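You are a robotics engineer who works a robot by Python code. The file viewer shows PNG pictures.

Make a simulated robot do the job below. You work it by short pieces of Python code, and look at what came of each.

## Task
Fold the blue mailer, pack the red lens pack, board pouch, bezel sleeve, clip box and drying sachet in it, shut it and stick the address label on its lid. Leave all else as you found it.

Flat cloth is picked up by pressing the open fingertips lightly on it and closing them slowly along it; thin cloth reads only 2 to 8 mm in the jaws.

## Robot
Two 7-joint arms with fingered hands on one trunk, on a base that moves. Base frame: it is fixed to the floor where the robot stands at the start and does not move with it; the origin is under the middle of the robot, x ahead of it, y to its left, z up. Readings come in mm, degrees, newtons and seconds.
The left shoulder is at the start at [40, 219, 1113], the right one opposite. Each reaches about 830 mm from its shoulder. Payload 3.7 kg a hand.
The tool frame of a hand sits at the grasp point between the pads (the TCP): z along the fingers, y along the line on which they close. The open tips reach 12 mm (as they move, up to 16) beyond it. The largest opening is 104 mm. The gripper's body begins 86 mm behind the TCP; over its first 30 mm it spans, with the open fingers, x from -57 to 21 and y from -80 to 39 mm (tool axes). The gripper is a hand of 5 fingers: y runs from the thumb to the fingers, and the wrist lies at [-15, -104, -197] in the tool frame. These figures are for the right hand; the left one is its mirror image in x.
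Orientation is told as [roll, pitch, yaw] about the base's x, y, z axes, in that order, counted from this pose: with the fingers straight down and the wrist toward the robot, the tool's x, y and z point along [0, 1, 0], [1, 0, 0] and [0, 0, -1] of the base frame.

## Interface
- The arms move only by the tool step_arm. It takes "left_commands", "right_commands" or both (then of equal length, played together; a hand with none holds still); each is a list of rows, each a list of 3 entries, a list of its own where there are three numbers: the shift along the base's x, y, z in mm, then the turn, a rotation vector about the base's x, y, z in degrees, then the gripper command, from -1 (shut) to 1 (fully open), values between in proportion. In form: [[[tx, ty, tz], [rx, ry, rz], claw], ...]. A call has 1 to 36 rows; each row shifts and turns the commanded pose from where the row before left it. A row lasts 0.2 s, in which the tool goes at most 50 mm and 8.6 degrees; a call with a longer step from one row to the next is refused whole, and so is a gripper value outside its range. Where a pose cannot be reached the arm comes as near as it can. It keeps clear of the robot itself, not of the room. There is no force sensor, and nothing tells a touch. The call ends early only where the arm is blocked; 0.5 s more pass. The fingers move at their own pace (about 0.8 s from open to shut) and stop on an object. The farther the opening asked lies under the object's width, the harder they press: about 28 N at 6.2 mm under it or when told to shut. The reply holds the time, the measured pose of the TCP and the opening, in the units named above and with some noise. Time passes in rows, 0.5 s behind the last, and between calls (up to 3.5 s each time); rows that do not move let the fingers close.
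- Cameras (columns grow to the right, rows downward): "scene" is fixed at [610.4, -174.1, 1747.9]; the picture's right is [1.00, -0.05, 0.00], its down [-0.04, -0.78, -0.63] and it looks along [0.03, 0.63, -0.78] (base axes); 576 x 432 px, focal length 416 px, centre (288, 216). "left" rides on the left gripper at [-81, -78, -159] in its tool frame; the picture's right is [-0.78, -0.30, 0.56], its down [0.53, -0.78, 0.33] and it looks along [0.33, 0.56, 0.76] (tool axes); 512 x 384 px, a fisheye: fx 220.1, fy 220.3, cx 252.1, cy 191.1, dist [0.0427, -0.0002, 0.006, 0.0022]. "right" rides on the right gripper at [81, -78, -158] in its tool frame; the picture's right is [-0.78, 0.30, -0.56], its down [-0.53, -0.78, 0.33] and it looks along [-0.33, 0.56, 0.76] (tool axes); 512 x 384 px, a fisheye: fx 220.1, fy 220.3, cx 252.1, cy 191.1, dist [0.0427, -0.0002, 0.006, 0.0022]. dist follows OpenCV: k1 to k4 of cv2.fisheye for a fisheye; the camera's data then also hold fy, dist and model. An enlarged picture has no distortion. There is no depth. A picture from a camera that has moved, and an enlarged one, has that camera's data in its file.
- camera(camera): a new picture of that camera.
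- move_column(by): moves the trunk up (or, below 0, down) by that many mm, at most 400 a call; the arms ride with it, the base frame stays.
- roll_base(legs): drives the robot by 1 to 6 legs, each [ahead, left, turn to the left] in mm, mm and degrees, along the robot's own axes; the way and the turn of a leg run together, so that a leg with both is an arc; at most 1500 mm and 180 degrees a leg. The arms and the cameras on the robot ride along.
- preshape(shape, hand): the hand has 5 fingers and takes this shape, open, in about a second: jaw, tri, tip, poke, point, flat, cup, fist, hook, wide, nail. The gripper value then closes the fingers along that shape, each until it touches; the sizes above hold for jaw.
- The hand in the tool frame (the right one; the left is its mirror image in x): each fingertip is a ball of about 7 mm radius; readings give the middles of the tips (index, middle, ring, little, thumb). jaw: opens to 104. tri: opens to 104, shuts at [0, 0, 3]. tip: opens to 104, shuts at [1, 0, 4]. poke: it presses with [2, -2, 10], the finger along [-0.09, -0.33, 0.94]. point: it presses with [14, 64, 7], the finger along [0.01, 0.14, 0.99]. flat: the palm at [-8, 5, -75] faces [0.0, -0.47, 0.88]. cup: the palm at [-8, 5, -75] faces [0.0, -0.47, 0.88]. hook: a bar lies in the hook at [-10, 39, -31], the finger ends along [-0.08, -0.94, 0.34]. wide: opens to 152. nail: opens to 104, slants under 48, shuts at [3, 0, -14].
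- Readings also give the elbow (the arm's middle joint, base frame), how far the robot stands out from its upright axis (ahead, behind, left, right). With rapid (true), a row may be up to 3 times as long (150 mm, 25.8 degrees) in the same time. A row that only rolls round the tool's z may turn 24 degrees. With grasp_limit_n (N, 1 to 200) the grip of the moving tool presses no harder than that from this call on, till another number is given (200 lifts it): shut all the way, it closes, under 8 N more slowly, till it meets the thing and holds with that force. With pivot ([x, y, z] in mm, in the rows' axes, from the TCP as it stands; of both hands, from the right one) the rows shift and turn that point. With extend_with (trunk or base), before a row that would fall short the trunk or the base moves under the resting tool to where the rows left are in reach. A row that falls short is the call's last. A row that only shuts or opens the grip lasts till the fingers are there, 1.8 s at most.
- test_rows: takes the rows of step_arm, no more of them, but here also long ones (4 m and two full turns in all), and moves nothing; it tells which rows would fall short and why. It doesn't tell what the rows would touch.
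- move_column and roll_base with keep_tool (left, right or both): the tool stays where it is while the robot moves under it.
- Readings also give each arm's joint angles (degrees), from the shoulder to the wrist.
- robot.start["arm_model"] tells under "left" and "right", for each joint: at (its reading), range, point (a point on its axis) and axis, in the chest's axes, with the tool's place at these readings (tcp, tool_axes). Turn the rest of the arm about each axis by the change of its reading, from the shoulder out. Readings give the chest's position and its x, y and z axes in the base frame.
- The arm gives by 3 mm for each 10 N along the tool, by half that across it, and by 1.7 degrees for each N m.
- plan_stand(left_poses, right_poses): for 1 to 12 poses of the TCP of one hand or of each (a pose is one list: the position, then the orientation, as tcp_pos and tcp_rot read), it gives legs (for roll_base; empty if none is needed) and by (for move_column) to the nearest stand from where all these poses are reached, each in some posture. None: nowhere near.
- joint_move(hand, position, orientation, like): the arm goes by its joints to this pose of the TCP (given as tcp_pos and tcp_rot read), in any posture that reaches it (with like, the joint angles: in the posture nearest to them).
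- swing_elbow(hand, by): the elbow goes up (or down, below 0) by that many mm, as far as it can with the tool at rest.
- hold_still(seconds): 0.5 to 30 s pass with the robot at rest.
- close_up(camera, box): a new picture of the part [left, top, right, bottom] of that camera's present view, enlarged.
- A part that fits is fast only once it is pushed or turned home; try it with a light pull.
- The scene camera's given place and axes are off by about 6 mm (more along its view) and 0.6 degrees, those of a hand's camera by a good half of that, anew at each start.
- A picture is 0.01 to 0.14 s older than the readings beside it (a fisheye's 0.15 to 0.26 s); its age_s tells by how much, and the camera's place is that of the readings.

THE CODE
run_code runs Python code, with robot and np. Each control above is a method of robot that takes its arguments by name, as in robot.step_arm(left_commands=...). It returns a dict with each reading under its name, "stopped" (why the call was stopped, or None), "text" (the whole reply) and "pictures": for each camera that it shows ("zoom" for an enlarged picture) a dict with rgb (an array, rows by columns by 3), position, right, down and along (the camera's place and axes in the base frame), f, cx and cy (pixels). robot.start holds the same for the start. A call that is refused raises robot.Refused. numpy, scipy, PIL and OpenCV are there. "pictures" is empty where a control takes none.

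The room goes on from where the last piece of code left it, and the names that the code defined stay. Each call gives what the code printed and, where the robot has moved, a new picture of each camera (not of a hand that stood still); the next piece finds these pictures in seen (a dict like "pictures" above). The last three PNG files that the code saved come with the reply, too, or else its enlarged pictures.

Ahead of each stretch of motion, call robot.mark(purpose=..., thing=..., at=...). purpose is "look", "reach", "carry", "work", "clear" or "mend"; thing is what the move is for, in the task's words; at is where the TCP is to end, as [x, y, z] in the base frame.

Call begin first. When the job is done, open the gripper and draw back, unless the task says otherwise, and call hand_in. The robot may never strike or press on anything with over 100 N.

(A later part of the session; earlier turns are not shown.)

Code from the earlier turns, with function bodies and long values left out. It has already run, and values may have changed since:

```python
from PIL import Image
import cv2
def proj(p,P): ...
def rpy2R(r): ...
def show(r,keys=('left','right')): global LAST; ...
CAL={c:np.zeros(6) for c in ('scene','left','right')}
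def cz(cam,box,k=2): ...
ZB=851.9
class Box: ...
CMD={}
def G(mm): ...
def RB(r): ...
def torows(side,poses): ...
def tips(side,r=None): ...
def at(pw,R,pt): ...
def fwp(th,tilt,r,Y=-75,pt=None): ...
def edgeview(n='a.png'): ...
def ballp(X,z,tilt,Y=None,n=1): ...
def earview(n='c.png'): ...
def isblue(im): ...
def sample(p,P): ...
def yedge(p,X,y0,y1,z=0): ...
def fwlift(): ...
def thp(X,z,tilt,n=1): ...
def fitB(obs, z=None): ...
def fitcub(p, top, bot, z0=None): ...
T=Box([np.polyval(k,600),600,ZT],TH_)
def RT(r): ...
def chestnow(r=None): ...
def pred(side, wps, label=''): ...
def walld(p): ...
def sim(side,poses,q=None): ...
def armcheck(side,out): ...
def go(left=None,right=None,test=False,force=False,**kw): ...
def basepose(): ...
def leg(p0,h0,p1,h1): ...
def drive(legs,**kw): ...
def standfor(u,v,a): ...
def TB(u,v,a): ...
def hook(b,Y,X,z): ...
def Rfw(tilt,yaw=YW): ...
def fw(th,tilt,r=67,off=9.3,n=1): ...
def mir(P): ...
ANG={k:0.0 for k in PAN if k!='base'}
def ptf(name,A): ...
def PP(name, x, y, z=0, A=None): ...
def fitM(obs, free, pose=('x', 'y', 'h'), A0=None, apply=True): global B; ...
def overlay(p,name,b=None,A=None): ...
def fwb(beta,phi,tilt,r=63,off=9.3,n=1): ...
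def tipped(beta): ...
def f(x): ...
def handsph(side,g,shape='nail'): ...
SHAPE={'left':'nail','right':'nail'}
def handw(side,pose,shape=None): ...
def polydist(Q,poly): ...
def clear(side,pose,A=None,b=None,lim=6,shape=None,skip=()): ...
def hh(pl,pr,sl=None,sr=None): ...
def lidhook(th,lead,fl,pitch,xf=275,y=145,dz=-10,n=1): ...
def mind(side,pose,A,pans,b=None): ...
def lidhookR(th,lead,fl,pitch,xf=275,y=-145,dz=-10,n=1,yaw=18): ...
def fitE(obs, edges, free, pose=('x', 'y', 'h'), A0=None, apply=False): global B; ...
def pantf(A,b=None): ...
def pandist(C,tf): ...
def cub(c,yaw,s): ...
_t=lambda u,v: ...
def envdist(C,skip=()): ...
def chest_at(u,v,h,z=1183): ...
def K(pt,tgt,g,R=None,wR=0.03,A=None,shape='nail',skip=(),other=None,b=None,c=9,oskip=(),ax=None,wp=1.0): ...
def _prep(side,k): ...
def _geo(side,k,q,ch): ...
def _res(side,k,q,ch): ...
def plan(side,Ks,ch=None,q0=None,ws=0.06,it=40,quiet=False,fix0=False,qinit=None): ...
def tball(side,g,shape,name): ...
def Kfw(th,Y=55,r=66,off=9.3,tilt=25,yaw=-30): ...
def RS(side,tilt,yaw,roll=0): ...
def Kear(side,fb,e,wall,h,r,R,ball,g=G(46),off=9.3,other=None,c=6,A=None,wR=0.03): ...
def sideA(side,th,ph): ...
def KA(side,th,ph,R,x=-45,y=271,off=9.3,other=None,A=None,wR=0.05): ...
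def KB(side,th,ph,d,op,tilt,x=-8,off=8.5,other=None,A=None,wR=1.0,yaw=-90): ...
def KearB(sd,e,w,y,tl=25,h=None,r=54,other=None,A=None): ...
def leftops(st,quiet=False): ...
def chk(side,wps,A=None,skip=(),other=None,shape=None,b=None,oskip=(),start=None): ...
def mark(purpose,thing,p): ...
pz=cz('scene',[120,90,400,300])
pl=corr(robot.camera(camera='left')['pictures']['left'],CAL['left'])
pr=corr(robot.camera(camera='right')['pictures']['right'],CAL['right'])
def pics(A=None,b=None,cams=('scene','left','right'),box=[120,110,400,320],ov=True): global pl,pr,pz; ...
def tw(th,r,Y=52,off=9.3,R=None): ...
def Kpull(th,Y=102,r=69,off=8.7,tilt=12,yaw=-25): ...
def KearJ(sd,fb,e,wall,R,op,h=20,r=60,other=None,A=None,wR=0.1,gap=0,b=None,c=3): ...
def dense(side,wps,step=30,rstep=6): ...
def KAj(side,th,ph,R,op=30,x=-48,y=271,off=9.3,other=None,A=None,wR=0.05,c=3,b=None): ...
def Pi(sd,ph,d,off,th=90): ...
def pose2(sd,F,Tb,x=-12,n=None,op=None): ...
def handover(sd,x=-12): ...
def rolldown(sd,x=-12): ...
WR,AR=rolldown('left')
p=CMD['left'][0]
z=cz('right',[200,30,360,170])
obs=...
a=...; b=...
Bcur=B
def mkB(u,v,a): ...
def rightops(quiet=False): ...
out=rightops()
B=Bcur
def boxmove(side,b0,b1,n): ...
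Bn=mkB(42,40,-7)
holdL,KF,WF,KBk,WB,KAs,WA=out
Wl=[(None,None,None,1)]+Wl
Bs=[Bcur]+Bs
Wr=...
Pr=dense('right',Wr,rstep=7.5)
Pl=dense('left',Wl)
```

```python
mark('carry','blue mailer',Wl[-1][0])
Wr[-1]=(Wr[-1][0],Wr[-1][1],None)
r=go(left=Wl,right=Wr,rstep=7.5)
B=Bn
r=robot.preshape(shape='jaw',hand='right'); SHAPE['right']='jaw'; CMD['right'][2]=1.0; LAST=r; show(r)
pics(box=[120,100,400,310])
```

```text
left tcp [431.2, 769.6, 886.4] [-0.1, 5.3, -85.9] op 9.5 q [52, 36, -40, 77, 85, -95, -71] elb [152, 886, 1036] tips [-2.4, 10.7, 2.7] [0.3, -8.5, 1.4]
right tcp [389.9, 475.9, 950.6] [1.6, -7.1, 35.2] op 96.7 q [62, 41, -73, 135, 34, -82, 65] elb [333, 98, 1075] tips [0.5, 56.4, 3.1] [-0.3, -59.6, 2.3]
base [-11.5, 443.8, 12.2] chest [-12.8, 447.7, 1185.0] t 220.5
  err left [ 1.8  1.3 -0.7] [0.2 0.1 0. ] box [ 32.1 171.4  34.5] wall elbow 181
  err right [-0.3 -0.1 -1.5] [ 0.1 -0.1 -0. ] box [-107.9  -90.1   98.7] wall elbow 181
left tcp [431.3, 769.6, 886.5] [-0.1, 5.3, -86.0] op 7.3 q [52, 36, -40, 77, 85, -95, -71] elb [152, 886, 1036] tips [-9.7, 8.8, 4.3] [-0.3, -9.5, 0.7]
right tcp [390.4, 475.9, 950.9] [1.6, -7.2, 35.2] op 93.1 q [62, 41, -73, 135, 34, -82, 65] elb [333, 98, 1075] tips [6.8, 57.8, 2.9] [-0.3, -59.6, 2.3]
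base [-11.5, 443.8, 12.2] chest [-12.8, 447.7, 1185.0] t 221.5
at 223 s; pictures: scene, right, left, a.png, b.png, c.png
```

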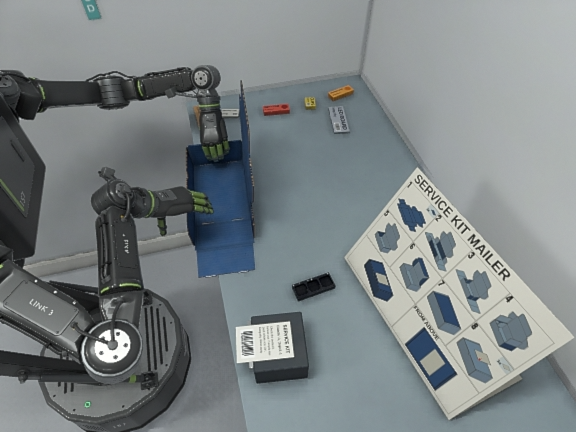

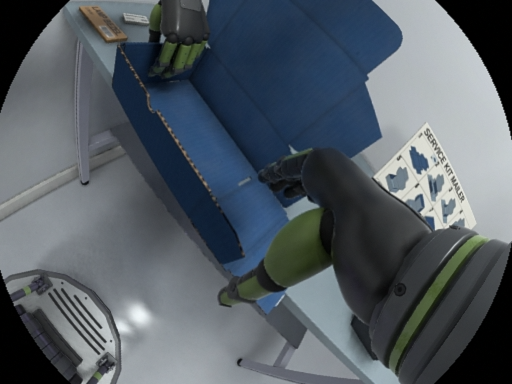

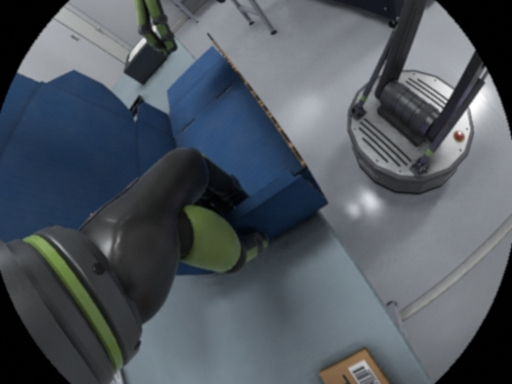

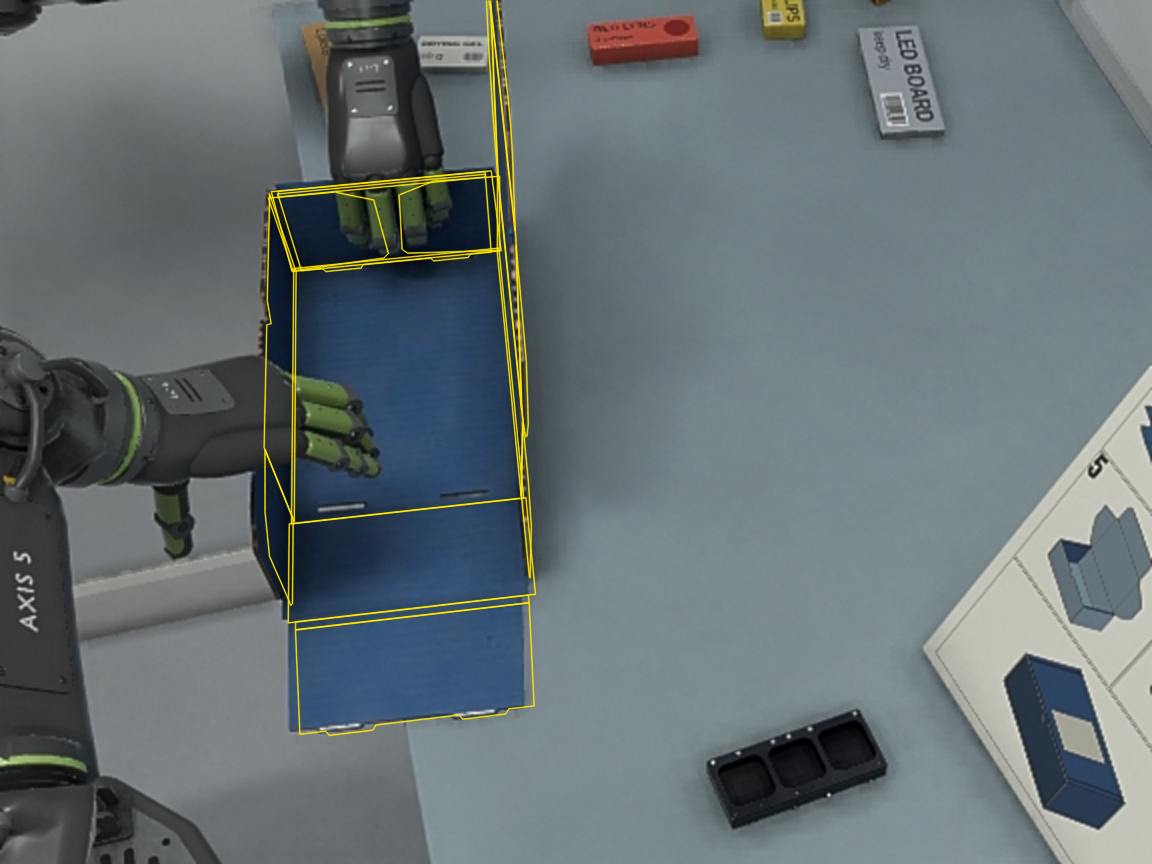

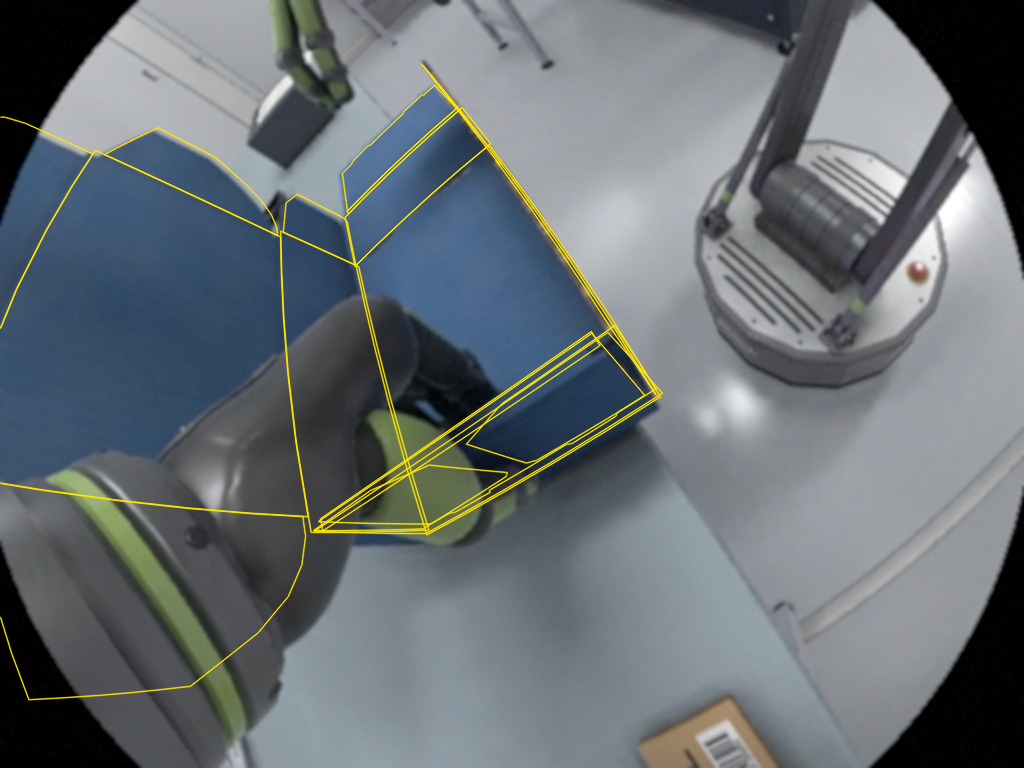

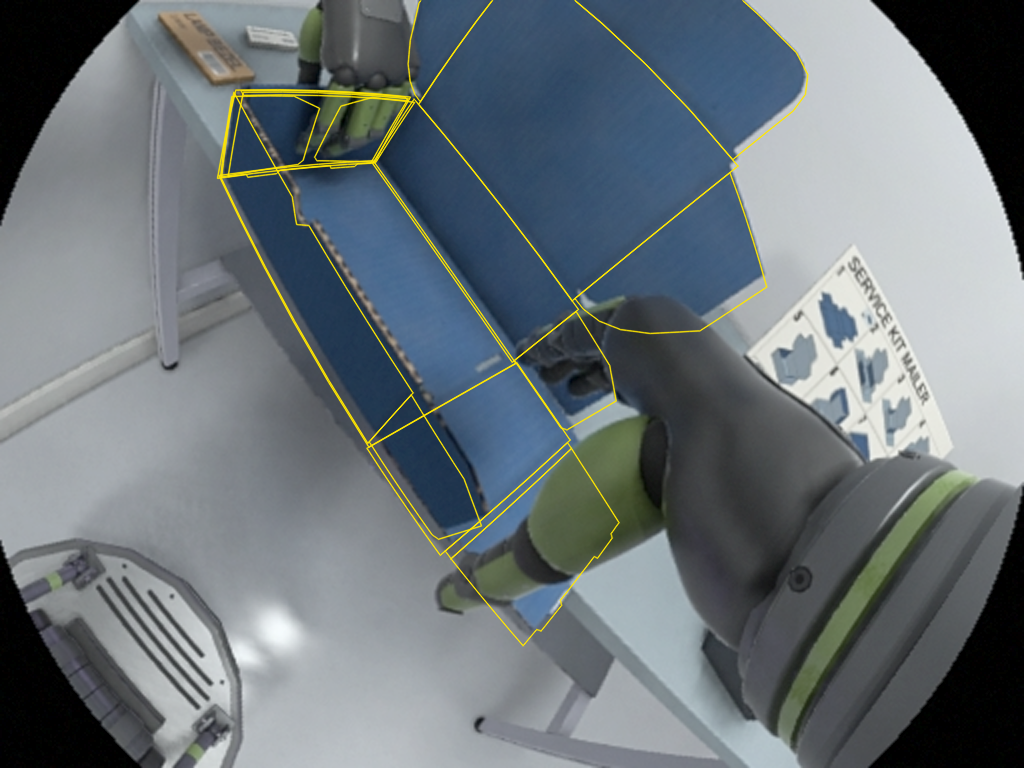

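```python
obs=[(pz,290,732,'iR',-70.5,-281.4),(pz,524,706,'iR',70.5,-281.4),(pz,283,619,'sR',-78,-199.3),(pz,270,189,'fw',-154.3,118,-1.5)]
b1,a1=fitE(obs,[(pz,262,290,'fw',(-154.3,11.3),(-154.3,118))],['fw'])
obs2=[(pr,513/2,605/2,'iR',-70.5,-281.4),(pr,763/2,277/2,'lfR',273.6,-179),(pr,230/2,92/2,'fw',-154.3,118,-1.5),(pr,221/2,177/2,'sL',-78,120.5,-3),(pr,568/2,415/2,'eBR',81,-189),(pr,487/2,510/2,'eFR',-136.7,-190,-1.5),(pr,316/2,222/2,'fw',-154.3,-11.3,-1.5),(pr,444/2,532/2,'eFR',-81,-189,-3)]
b2,a2=fitE(obs2,[],['fw','bw'])
obs3=[(pl,654/2,407/2,'sL',-78,120.5,-3),(pl,340/2,180/2,'iR',70.5,-281.4),(pl,157/2,133/2,'lfR',273.6,-179)]
b3,a3=fitE(obs+obs2+obs3,[],['fw','bw'])
```

```text
{'x': 450.2, 'y': 649.3, 'h': 3.4, 'fw': 84.3} T [43.7 41.2  3. ] -8.5 res [[0, -2], [0, 1], [-1, 0], [-1, 2]] [-1]
{'x': 456.3, 'y': 652.7, 'h': 6.4, 'fw': 84.6, 'bw': 87.1} T [50.3 43.3  3. ] -5.5 res [[10, 11], [-1, 0], [1, -1], [0, -2], [-1, 1], [1, 1], [-2, 0], [0, -3]] []
{'x': 449.6, 'y': 649.7, 'h': 3.9, 'fw': 88.0, 'bw': 82.5} T [43.2 41.7  3. ] -8.0 res [[3, -2], [4, -1], [1, 0], [4, 1], [2, 20], [1, 4], [3, -2], [-2, -2], [-3, 7], [-7, 6], [-4, -1], [-9, 3], [4, 0], [2, -5], [-1, 0]] []
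at 223 s; pictures: none, as the robot has not moved
```

```python
def drawhands(p,name,sides=('left','right'),k=1):
    im=p['rgb'].copy()
    if k!=1: im=cv2.resize(im,None,fx=k,fy=k,interpolation=cv2.INTER_CUBIC)
    for s in sides:
        pose=[np.array(LAST[s+'_tcp_pos']),rpy2R(LAST[s+'_tcp_rot']),CMD[s][2]]
        Tt=np.array(tips(s)) if False else None
        n,C,rad=handw(s,pose)
        for nm,c,r_ in zip(n,C,rad):
            if nm in('tb','ib','mb','rb','lb','tip','idip','ipip','imcp','cam'):
                u=proj(p,c); d=np.linalg.norm(proj(p,c+np.cross(c-p['position'],[0,0,1])/np.linalg.norm(np.cross(c-p['position'],[0,0,1]))*r_)-u)
                cv2.circle(im,tuple(np.round(u*k).astype(int)),int(round(d*k)),(255,60,60),1,cv2.LINE_AA)
    Image.fromarray(im).save(name)
z=cz('scene',[130,130,270,250]); drawhands(z,'a.png')
print(pr['position']-CMD['right'][1]@[81,-78,-158]-CMD['right'][0], pl['position']-CMD['left'][1]@[-81,-78,-159]-CMD['left'][0],CAL)
```

```text
[-1.3 -1.9 -4.3] [ 0.  -0.2 -1.3] {'scene': array([ 2.7, -3. , -0.2, -0.4, -0. ,  0.3]), 'left': array([ 0.5, -1. ,  0.7, -0.3, -0.4, -0.3]), 'right': array([-0.5,  3. ,  1.9, -0.2, -0.4, -0.2])}
at 225 s; pictures: a.png
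```

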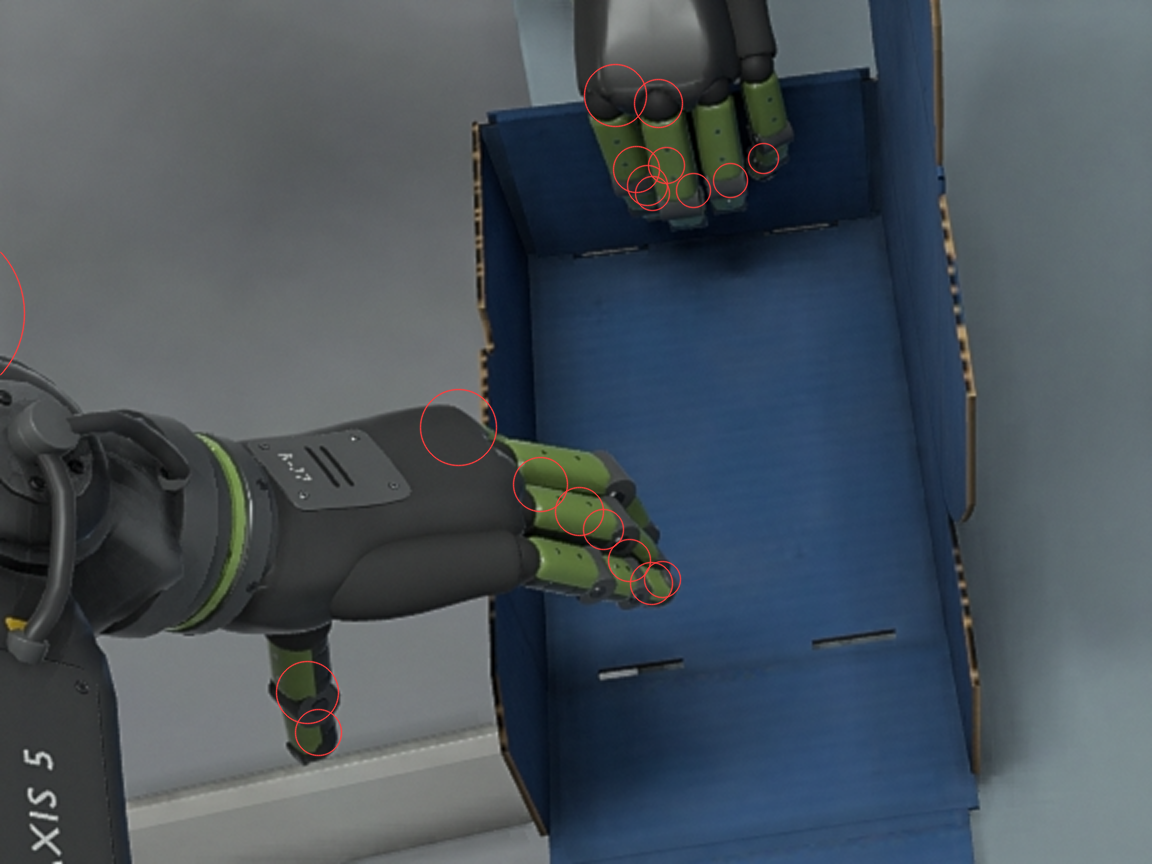

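```python
B=mkB(45,41.7,-7.9); ANG.update({'fw':84.5,'bw':85})
holdL,KF,WF,KBk,WB,KAs,WA=rightops(quiet=True)
holdL=[B.w([12,36,2]),RB([0,0,-86]),G(104),'jaw']
pL=B.l(CMD['left'][0])
Wl=[(None,None,G(36),2),(B.w(pL+[0,0,32]),None,None,1),(B.w([-4,112,96]),RB([0,0,-88]),G(50),2),(B.w([8,58,96]),holdL[1],G(70),2),(B.w([12,36,60]),None,G(104),2),(B.w([12,36,18]),None,None,2),(holdL[0],None,None,3)]
chk('left',Wl)
Wr=[(WF[0][0]+[0,0,40],WF[0][1],G(60),7),(WF[0][0]+B.R@[-3,0,0],WF[0][1],G(34),4)]
chk('right',Wr,other=holdL)
```

```text
[ 3. 12. 29. 21.]
  l 0 [-14, 119, 35] (11.1, 'mb', 'iL') (24.9, 'mb', 'table') 1000
  l 1 [-14, 119, 67] (11.1, 'mb', 'iL') (30.3, 'mb', 'table') 1000
  l 2 [-4, 112, 96] (12.3, 'mb', 'iL') (62.1, 'mb', 'table') 1000
  l 3 [8, 58, 96] (7.1, 'tb', 'bL') (88.0, 'mb', 'table') 1000
  l 4 [12, 36, 60] (7.6, 'tb', 'iL') (52.0, 'mb', 'table') 1000
  l 5 [12, 36, 18] (7.0, 'mb', 'base') (10.0, 'mb', 'table') 1000
  l 6 [12, 36, 2] (-8.5, 'ib', 'base') (-6.0, 'mb', 'table') 1000
  r 0 [-73, -167, 61] (13.9, 'tb', 'eFR') (59.9, 'mb', 'table') 126
  r 1 [-76, -167, 21] (8.2, 'tb', 'eFR') (27.9, 'rb', 'table') 129
at 225 s; pictures: none, as the robot has not moved
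```

```python
mark('reach','front right ear of the blue mailer',WF[0][0])
r=go(left=Wl,right=Wr)
pics(box=[120,100,400,310])
```

```text
left tcp [461.4, 687.7, 861.4] [0.5, -1.7, -82.0] op 97.3 q [50, 28, -41, 73, 83, -86, -66] elb [172, 847, 1012] tips [-6.1, 57.4, 3.2] [-0.5, -60.0, 1.3]
right tcp [387.9, 477.3, 874.3] [1.6, -9.4, 31.4] op 34.5 q [52, 40, -81, 131, 15, -77, 70] elb [308, 98, 1030] tips [5.8, 25.3, 4.6] [0.6, -24.8, 2.7]
base [-11.5, 443.8, 12.2] chest [-14.8, 446.5, 1185.1] t 229.6
  err left [0.6 0.9 7.5] [-1.6 -0.7  0. ] box [12.6 36.8  9.5] wall elbow 223
  err right [ 0.4 -0.6  1.2] [0.2 0.  0. ] box [ -75.4 -167.9   22.4] wall elbow 223
at 230 s; pictures: scene, right, left, a.png, b.png, c.png
```

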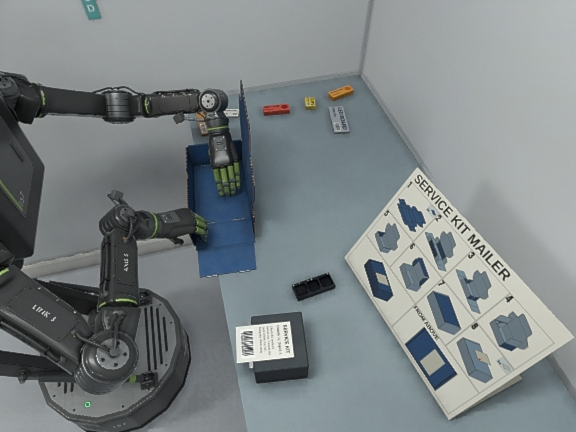

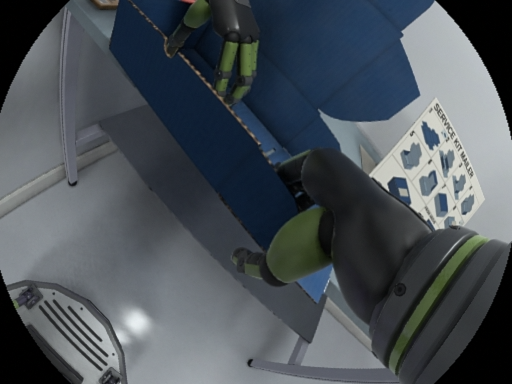

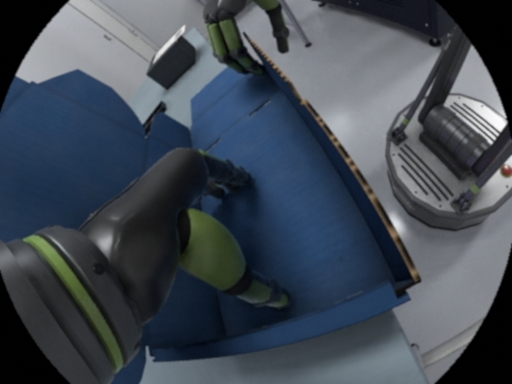

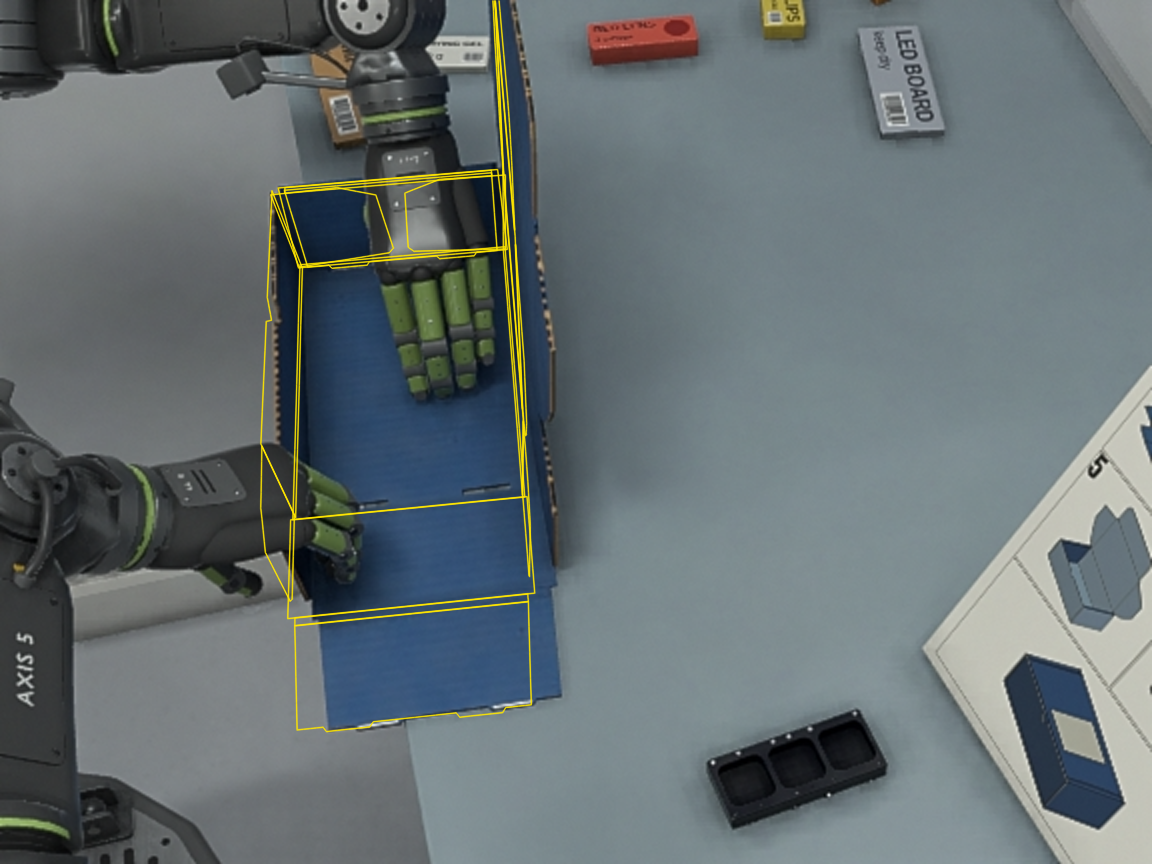

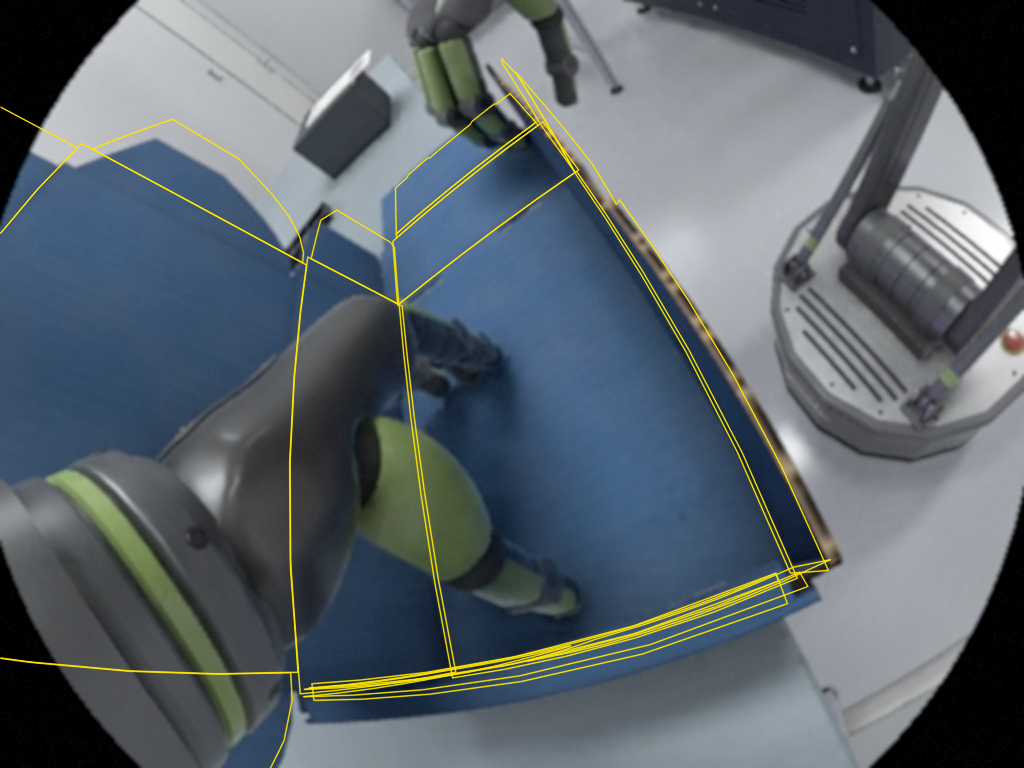

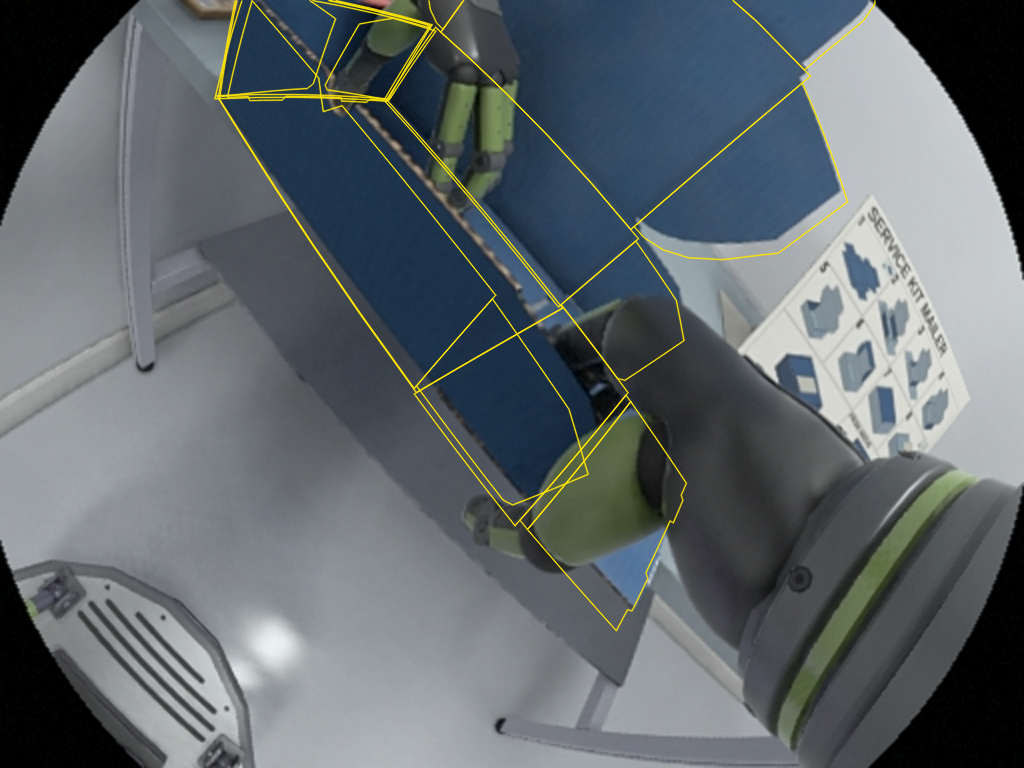

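```python
obs=[(pz,328,726,'iR',-70.5,-281.4),(pz,562,696,'iR',70.5,-281.4),(pz,313,619,'sR',-78,-199.3),(pz,557,586,'sR',78,-199.3),(pz,274,189,'fw',-154.3,118,-1.5),
(pl,838/2,558/2,'fw',-154.3,118,-1.5),(pl,382/2,203/2,'iR',70.5,-281.4),(pl,156/2,139/2,'lfR',273.6,-179),(pr,630/2,612/2,'iR',-70.5,-281.4),(pr,842/2,188/2,'lfR',273.6,-179),(pr,521/2,290/2,'fw',-154.3,-118,-1.5)]
b,a=fitE(obs,[(pz,277,400,'fw',(-154.3,-11.3),(-154.3,-118))],['fw','bw'])
B=b; ANG.update({'fw':84.5,'bw':84.5})
holdL=[CMD['left'][0].copy(),CMD['left'][1],G(104),'jaw']; print(B.l(holdL[0]), T.l(B.w([-50,-272,0])))
sd='right'
KF=[KearJ(sd,'F',e,w,RS(sd,tl,y),34,other=holdL,gap=gp,h=18) for e,w,y,tl,gp in ((0,84,-25,10,2),(15,85,-27,12,0),(35,86,-30,12,0),(60,86,-38,12,0),(85,85,-48,12,0),(103,85,-56,12,0),(119,84,-62,12,0))]
WF,Q,c1=plan(sd,KF)
mark('work','front right ear of the blue mailer',WF[-1][0])
r=go(right=WF)
pics(A=KF[-1]['A'],box=[120,100,400,310])
```

```text
{'x': 457.2, 'y': 652.2, 'h': 6.6, 'fw': 85.0, 'bw': 84.8} T [51.1 42.6  3. ] -5.3 res [[0, 2], [-1, -2], [-1, -1], [0, -3], [-3, 4], [-7, 0], [0, -1], [1, 0], [0, -3], [-2, 2], [-3, 1]] [-1]
[ 7.6 34.   2. ] [ -23.6 -223.7    3. ]
tcp [-69, -168, 21] z [0.13, 0.09, -0.99] y [0.88, 0.45, 0.16] q [54, 41, -80, 127, 19, -72, 67] e0 tip/eFR 8 mb/table 18 oh 125
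tcp [-51, -167, 24] z [0.15, 0.09, -0.98] y [0.86, 0.47, 0.18] q [56, 41, -80, 124, 20, -68, 64] e0 tip/eFR 8 mb/table 20 oh 119
tcp [-31, -160, 25] z [0.15, 0.1, -0.98] y [0.84, 0.52, 0.18] q [58, 40, -80, 120, 24, -63, 60] e0 tip/eFR 9 mb/table 21 oh 108
tcp [-12, -142, 27] z [0.16, 0.12, -0.98] y [0.77, 0.61, 0.2] q [61, 38, -81, 114, 29, -56, 52] e0 tip/eFR 9 mb/table 24 oh 87
tcp [-4, -116, 29] z [0.16, 0.14, -0.98] y [0.67, 0.71, 0.22] q [63, 36, -83, 109, 34, -49, 44] e0 tip/eFR 8 mb/table 27 oh 61
tcp [-4, -95, 30] z [0.17, 0.16, -0.97] y [0.58, 0.78, 0.23] q [66, 33, -85, 106, 38, -44, 37] e0 tip/eFR 6 ib/table 28 oh 40
tcp [-10, -78, 31] z [0.17, 0.18, -0.97] y [0.51, 0.82, 0.24] q [67, 31, -87, 104, 41, -41, 33] e0 tip/eFR 4 ib/table 29 oh 24
cost 3.1
right tcp [457.3, 573.8, 884.7] [-3.0, -14.3, 64.7] op 34.5 q [67, 32, -87, 105, 40, -41, 34] elb [356, 146, 1077] tips [6.0, 24.6, 4.4] [0.6, -24.8, 2.7]
base [-11.4, 443.8, 12.2] chest [-14.3, 446.5, 1183.0] t 232.1
  err right [ 1.  -0.2  2.3] [ 0.3 -0.3 -0. ] box [ -9.  -77.9  32.8] wall elbow 219
at 234 s; pictures: scene, right, left, a.png, b.png, c.png
```

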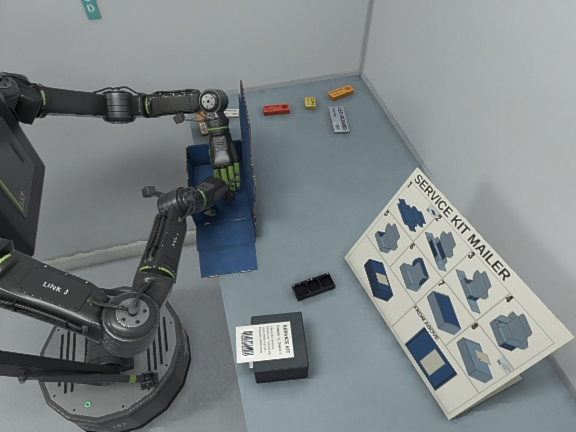

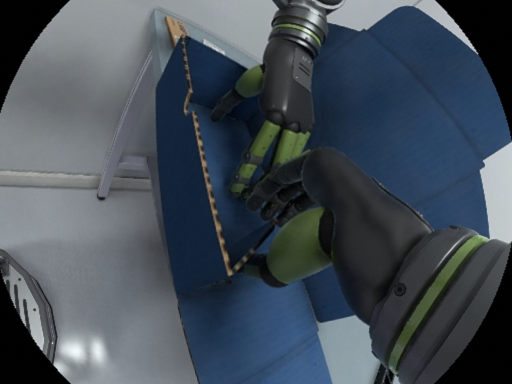

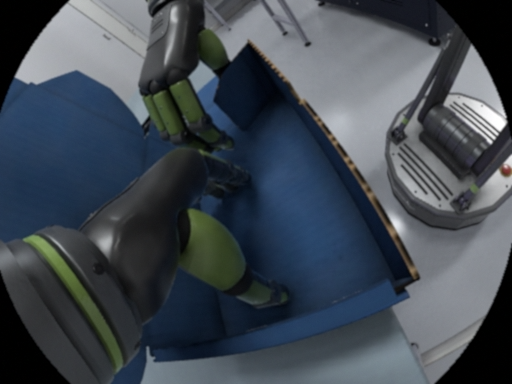

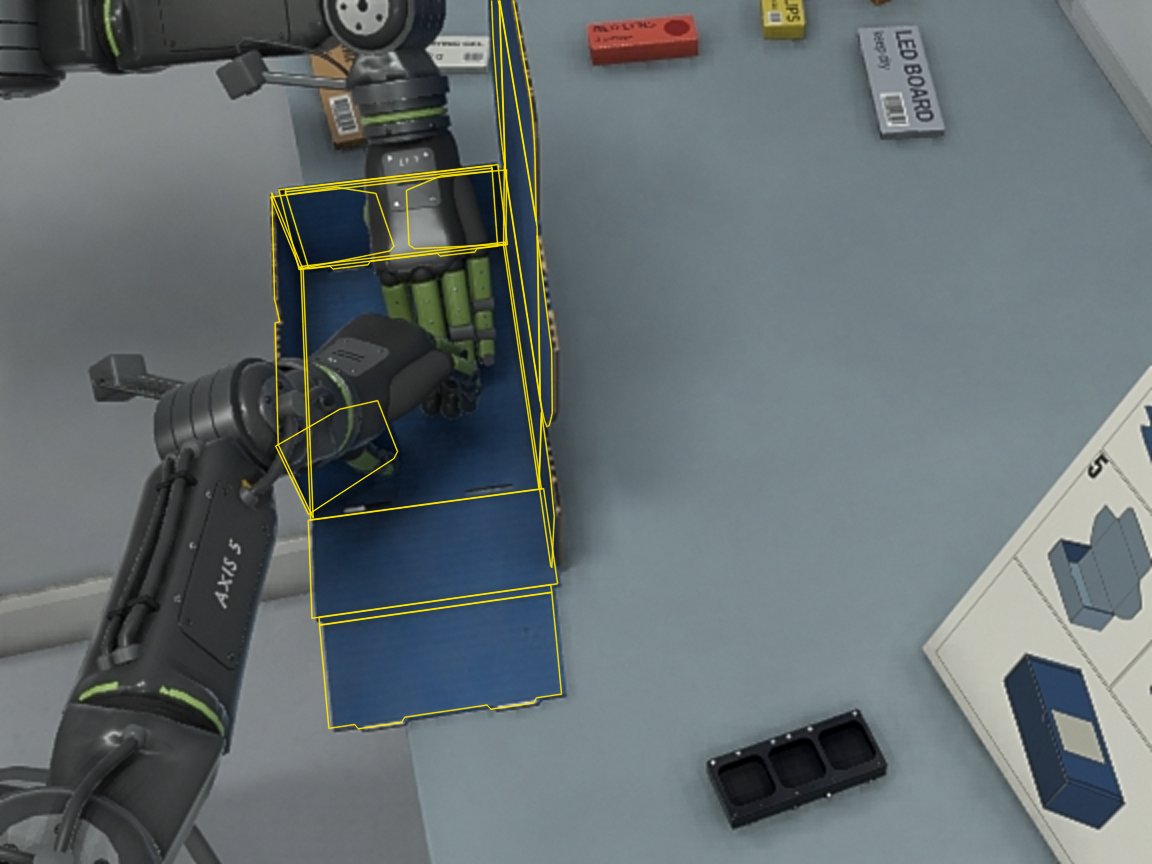

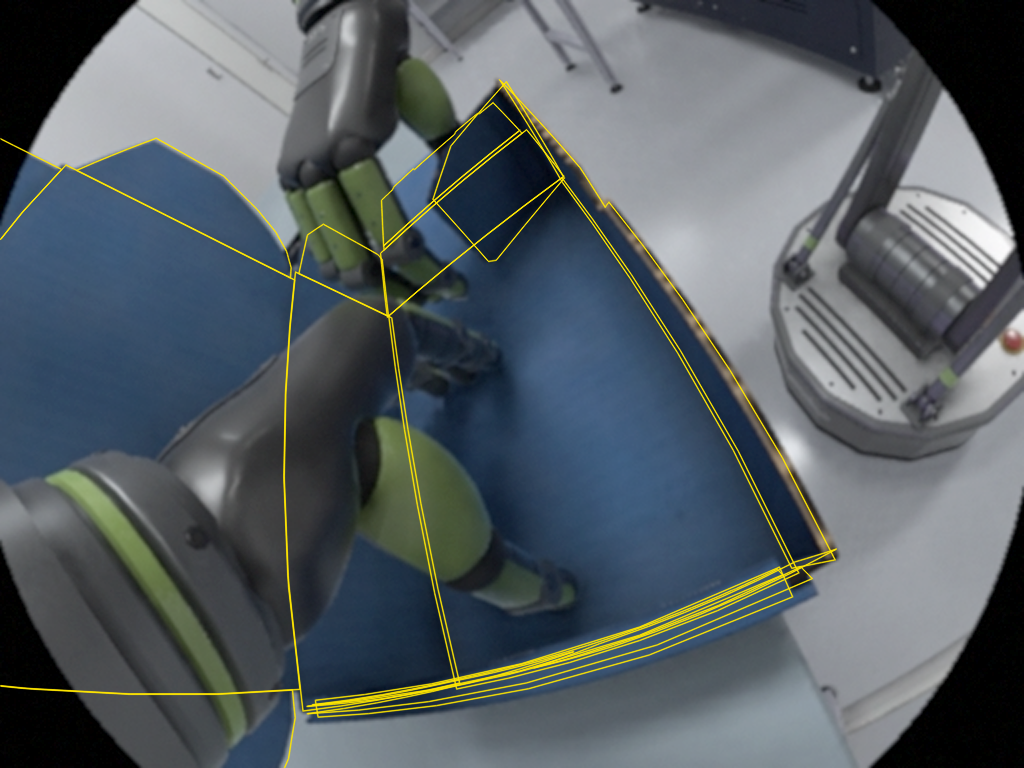

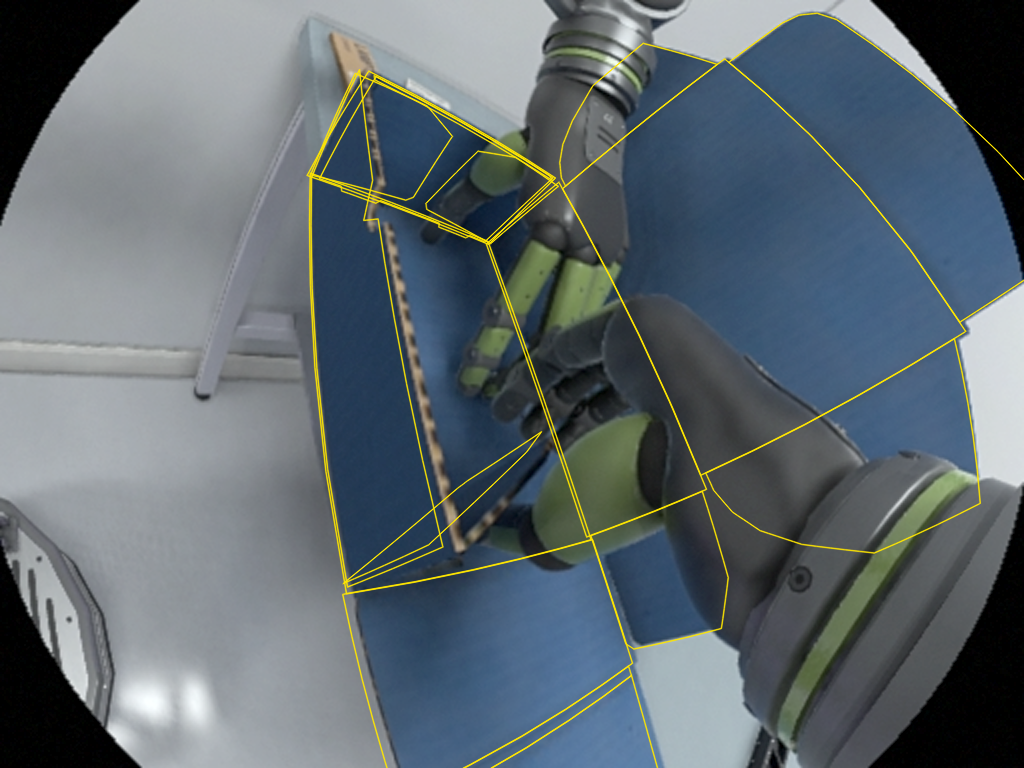

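```python
B=Box(B.c+B.R@[2,0,0],B.h+0.2); ANG['eFR']=86
KBk=[KearJ(sd,'B',e,w,RS(sd,tl,y),50,other=holdL,gap=gp,h=25) for e,w,y,tl,gp in ((0,84.5,-45,8,6),(15,86,-45,8,0),(35,87,-45,8,0),(60,87,-48,10,0),(85,85,-50,12,0),(100,84.5,-52,12,0),(113,84,-55,12,0))]
WB,Q,c2=plan(sd,KBk,quiet=True); Rb=WB[0][1]
W=[(WF[5][0],WF[5][1],None),(B.w([-6,-125,32]),WF[4][1],None),(B.w([0,-175,30]),Rb,G(50)),(B.w([36,-234,28]),None,None),(B.w([74,-236,25]),None,None),WB[0]]
chk(sd,W,A=[{'eFR':103},{},{},{},{},{}],other=holdL)
chk(sd,WB,A=[k['A'] for k in KBk],other=holdL,start=WB[0],skip=('ib',))
mark('reach','back right ear of the blue mailer',WB[0][0])
r=go(right=W)
pics(cams=('scene','right'),box=[120,100,400,310])
```

```text
r 0 [-7, -95, 30] (-9.0, 'tb', 'eFR') (17.1, 'tb', 'table') 27
  r 1 [-6, -125, 32] (1.2, 'tb', 'eFR') (17.5, 'tb', 'table') 45
  r 2 [0, -175, 30] (9.3, 'ib', 'eFR') (19.7, 'tb', 'table') 76
  r 3 [36, -234, 28] (13.7, 'rdip', 'eBR') (18.7, 'tb', 'table') 119
  r 4 [74, -236, 25] (9.2, 'ipip', 'eBR') (15.7, 'tb', 'table') 172
  r 5 [73, -204, 23] (2.7, 'ipip', 'eBR') (13.6, 'tb', 'table') 147
  r 0 [73, -204, 23] (2.7, 'ipip', 'eBR') (13.6, 'tb', 'table') 147
  r 1 [50, -203, 25] (1.9, 'idip', 'eBR') (14.2, 'tb', 'table') 143
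  r 2 [30, -198, 24] (1.7, 'idip', 'eBR') (13.0, 'tb', 'table') 135
  r 3 [12, -182, 22] (1.4, 'idip', 'eBR') (8.0, 'tb', 'table') 119
  r 4 [4, -159, 22] (1.4, 'idip', 'eBR') (6.0, 'tb', 'table') 97
  r 5 [4, -144, 22] (1.8, 'idip', 'eBR') (5.9, 'tb', 'table') 82
  r 6 [8, -132, 23] (1.8, 'idip', 'eBR') (5.9, 'tb', 'table') 69
right tcp [556.6, 460.9, 873.7] [4.1, -4.3, 47.9] op 49.5 q [70, 40, -85, 91, 66, -42, 20] elb [345, 105, 1104] tips [6.0, 32.1, 3.8] [0.1, -33.1, 3.5]
base [-11.5, 443.8, 12.2] chest [-13.7, 445.9, 1186.4] t 237.4
  err right [ 0.4  2.2 -1.1] [ 0.3 -0.3 -0.2] box [  73.9 -201.8   21.8] wall elbow 218
at 238 s; pictures: scene, right, a.png, c.png
```

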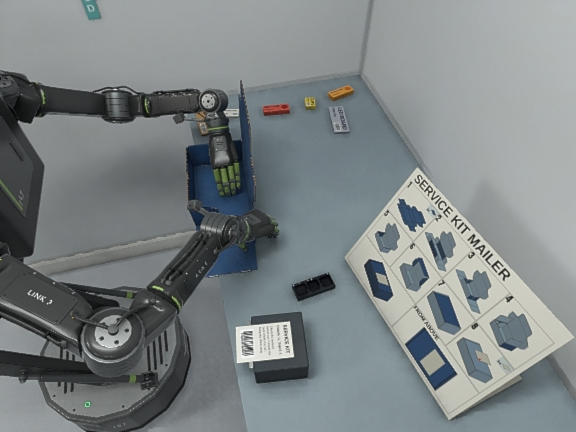

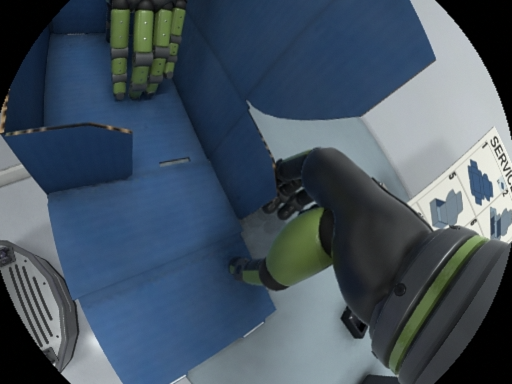

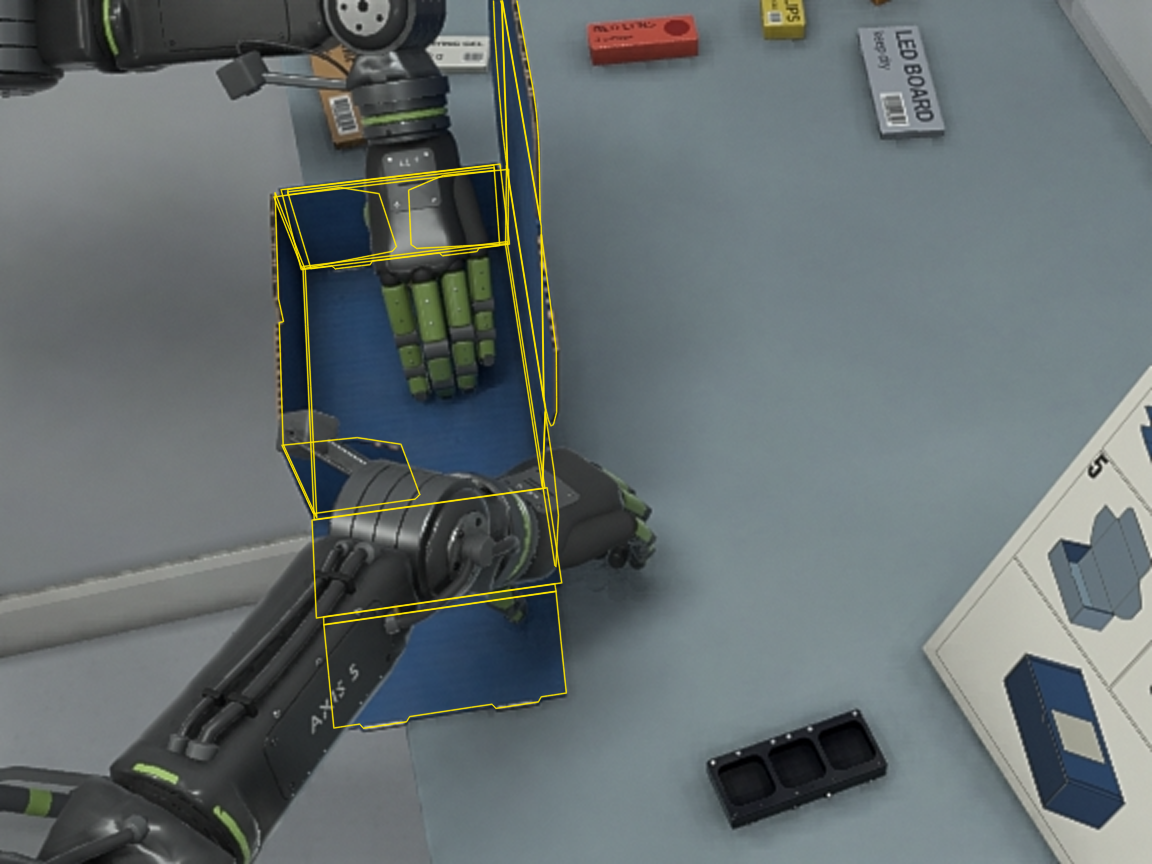

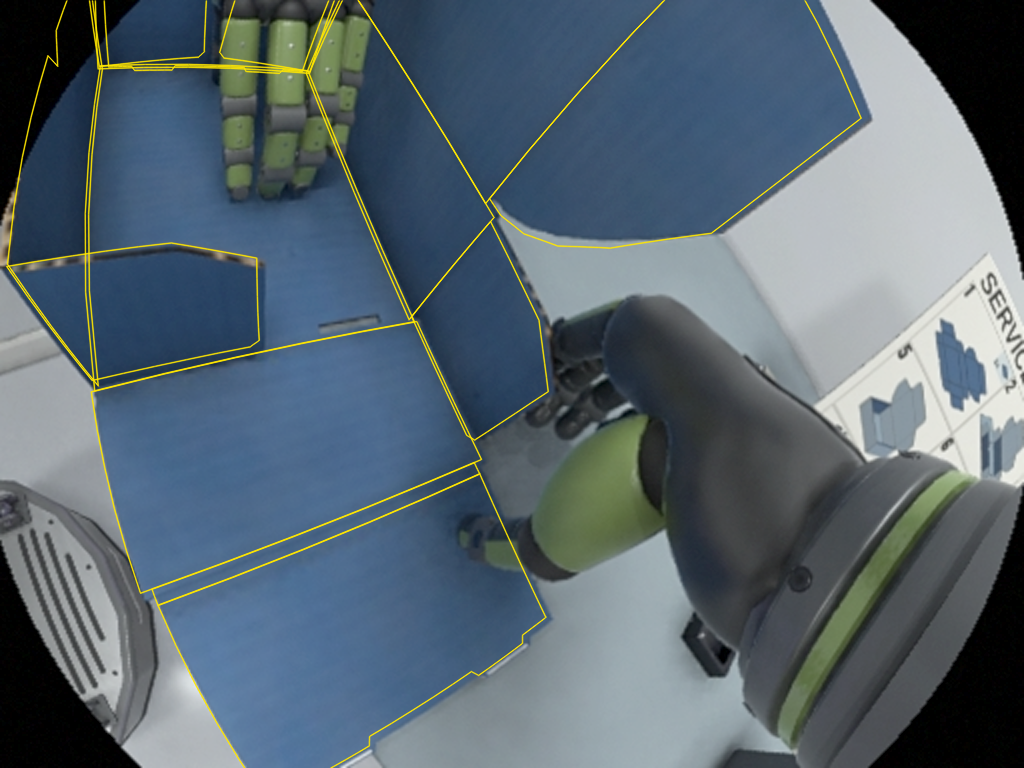

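```python
mark('work','back right ear of the blue mailer',WB[-1][0])
r=go(right=WB[1:])
pics(A=KBk[-1]['A'],cams=('left',),box=[120,100,400,310])
ANG['eBR']=87
prof=((0,0,45,-55,20,272,-50,34),(3,1,45,-55,14,272,-50,34),(14,7,43,-57,11,271,-49,34),(30,16,38,-62,9.3,270,-48,34),(46,20,33,-68,9.3,269,-46,34),(60,19,28,-76,9.3,262,-38,42),(76,17,24,-84,9.3,254,-28,42),(89,19,22,-90,9.3,249,-18,42),(90,40,21,-90,9.3,248.3,-13,42),(90,61,20,-90,9.3,248.3,-12,42))
KAs=[KAj(sd,t,p,RS(sd,tl,yw),op=op,x=x,y=y,other=holdL,off=off,wR=1.5,c=0,A={'eFR':88,'eBR':88}) for t,p,tl,yw,off,y,x,op in prof]
WA=[(at(k['tgt'],k['R'],k['pt']),k['R'],k['g']) for k in KAs]; Ra=WA[0][1]
Wpre=[(WB[-2][0],WB[-2][1],None),(B.w([-2,-165,29]),None,None),(B.w([-34,-222,40]),RS(sd,30,-55),G(34)),(WA[0][0]+B.R@[-41,2,34],Ra,None),(WA[0][0]+B.R@[-41,0,1],None,None),WA[0]]
chk(sd,Wpre,A=[{'eBR':103}]+[{}]*5,other=holdL)
r=go(right=Wpre+WA[1:],test=True)
```

```text
right tcp [481.1, 521.3, 876.3] [2.6, -18.0, 61.1] op 49.8 q [61, 41, -81, 104, 50, -31, 23] elb [326, 98, 1067] tips [6.0, 32.1, 3.8] [0.5, -35.0, 3.1]
base [-11.5, 443.8, 12.2] chest [-14.4, 446.5, 1187.3] t 241.0
  err right [-1.3 -1.4  1.7] [ 0.1 -0.  -0.2] box [   6.1 -132.8   24.4] wall elbow 224
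  r 0 [4, -144, 22] (-6.0, 'ib', 'eBR') (5.9, 'tb', 'table') 73
  r 1 [-2, -165, 29] (4.3, 'ib', 'eBR') (7.5, 'tb', 'table') 88
  r 2 [-34, -222, 40] (9.8, 'tb', 'sR') (12.8, 'tb', 'table') 109
  r 3 [-82, -258, 31] (9.9, 'tb', 'iR') (25.0, 'tb', 'table') 174
  r 4 [-82, -260, -2] (5.4, 'mb', 'iR') (20.2, 'rb', 'table') 215
  r 5 [-41, -260, -3] (2.1, 'tip', 'iR') (7.4, 'mb', 'table') 204
check right {'err': 0.0, 'wall': 696.5, 'table': 96.9, 'disp': 84.9, 'card': 333.2, 'q': [110.0, 20.0, -132.0, 89.0, 14.0, 25.0, 83.0], 'elbowT': [-122.0, -377.0, 427.0]}
27 every row is in reach
right fingertips at the last pose, as now bent (base frame): [[444.0, 623.0, 983.0], [461.0, 626.0, 983.0], [477.0, 626.0, 987.0], [493.0, 626.0, 999.0], [457.0, 563.0, 962.0]]
at 242 s; pictures: scene, right, b.png
```

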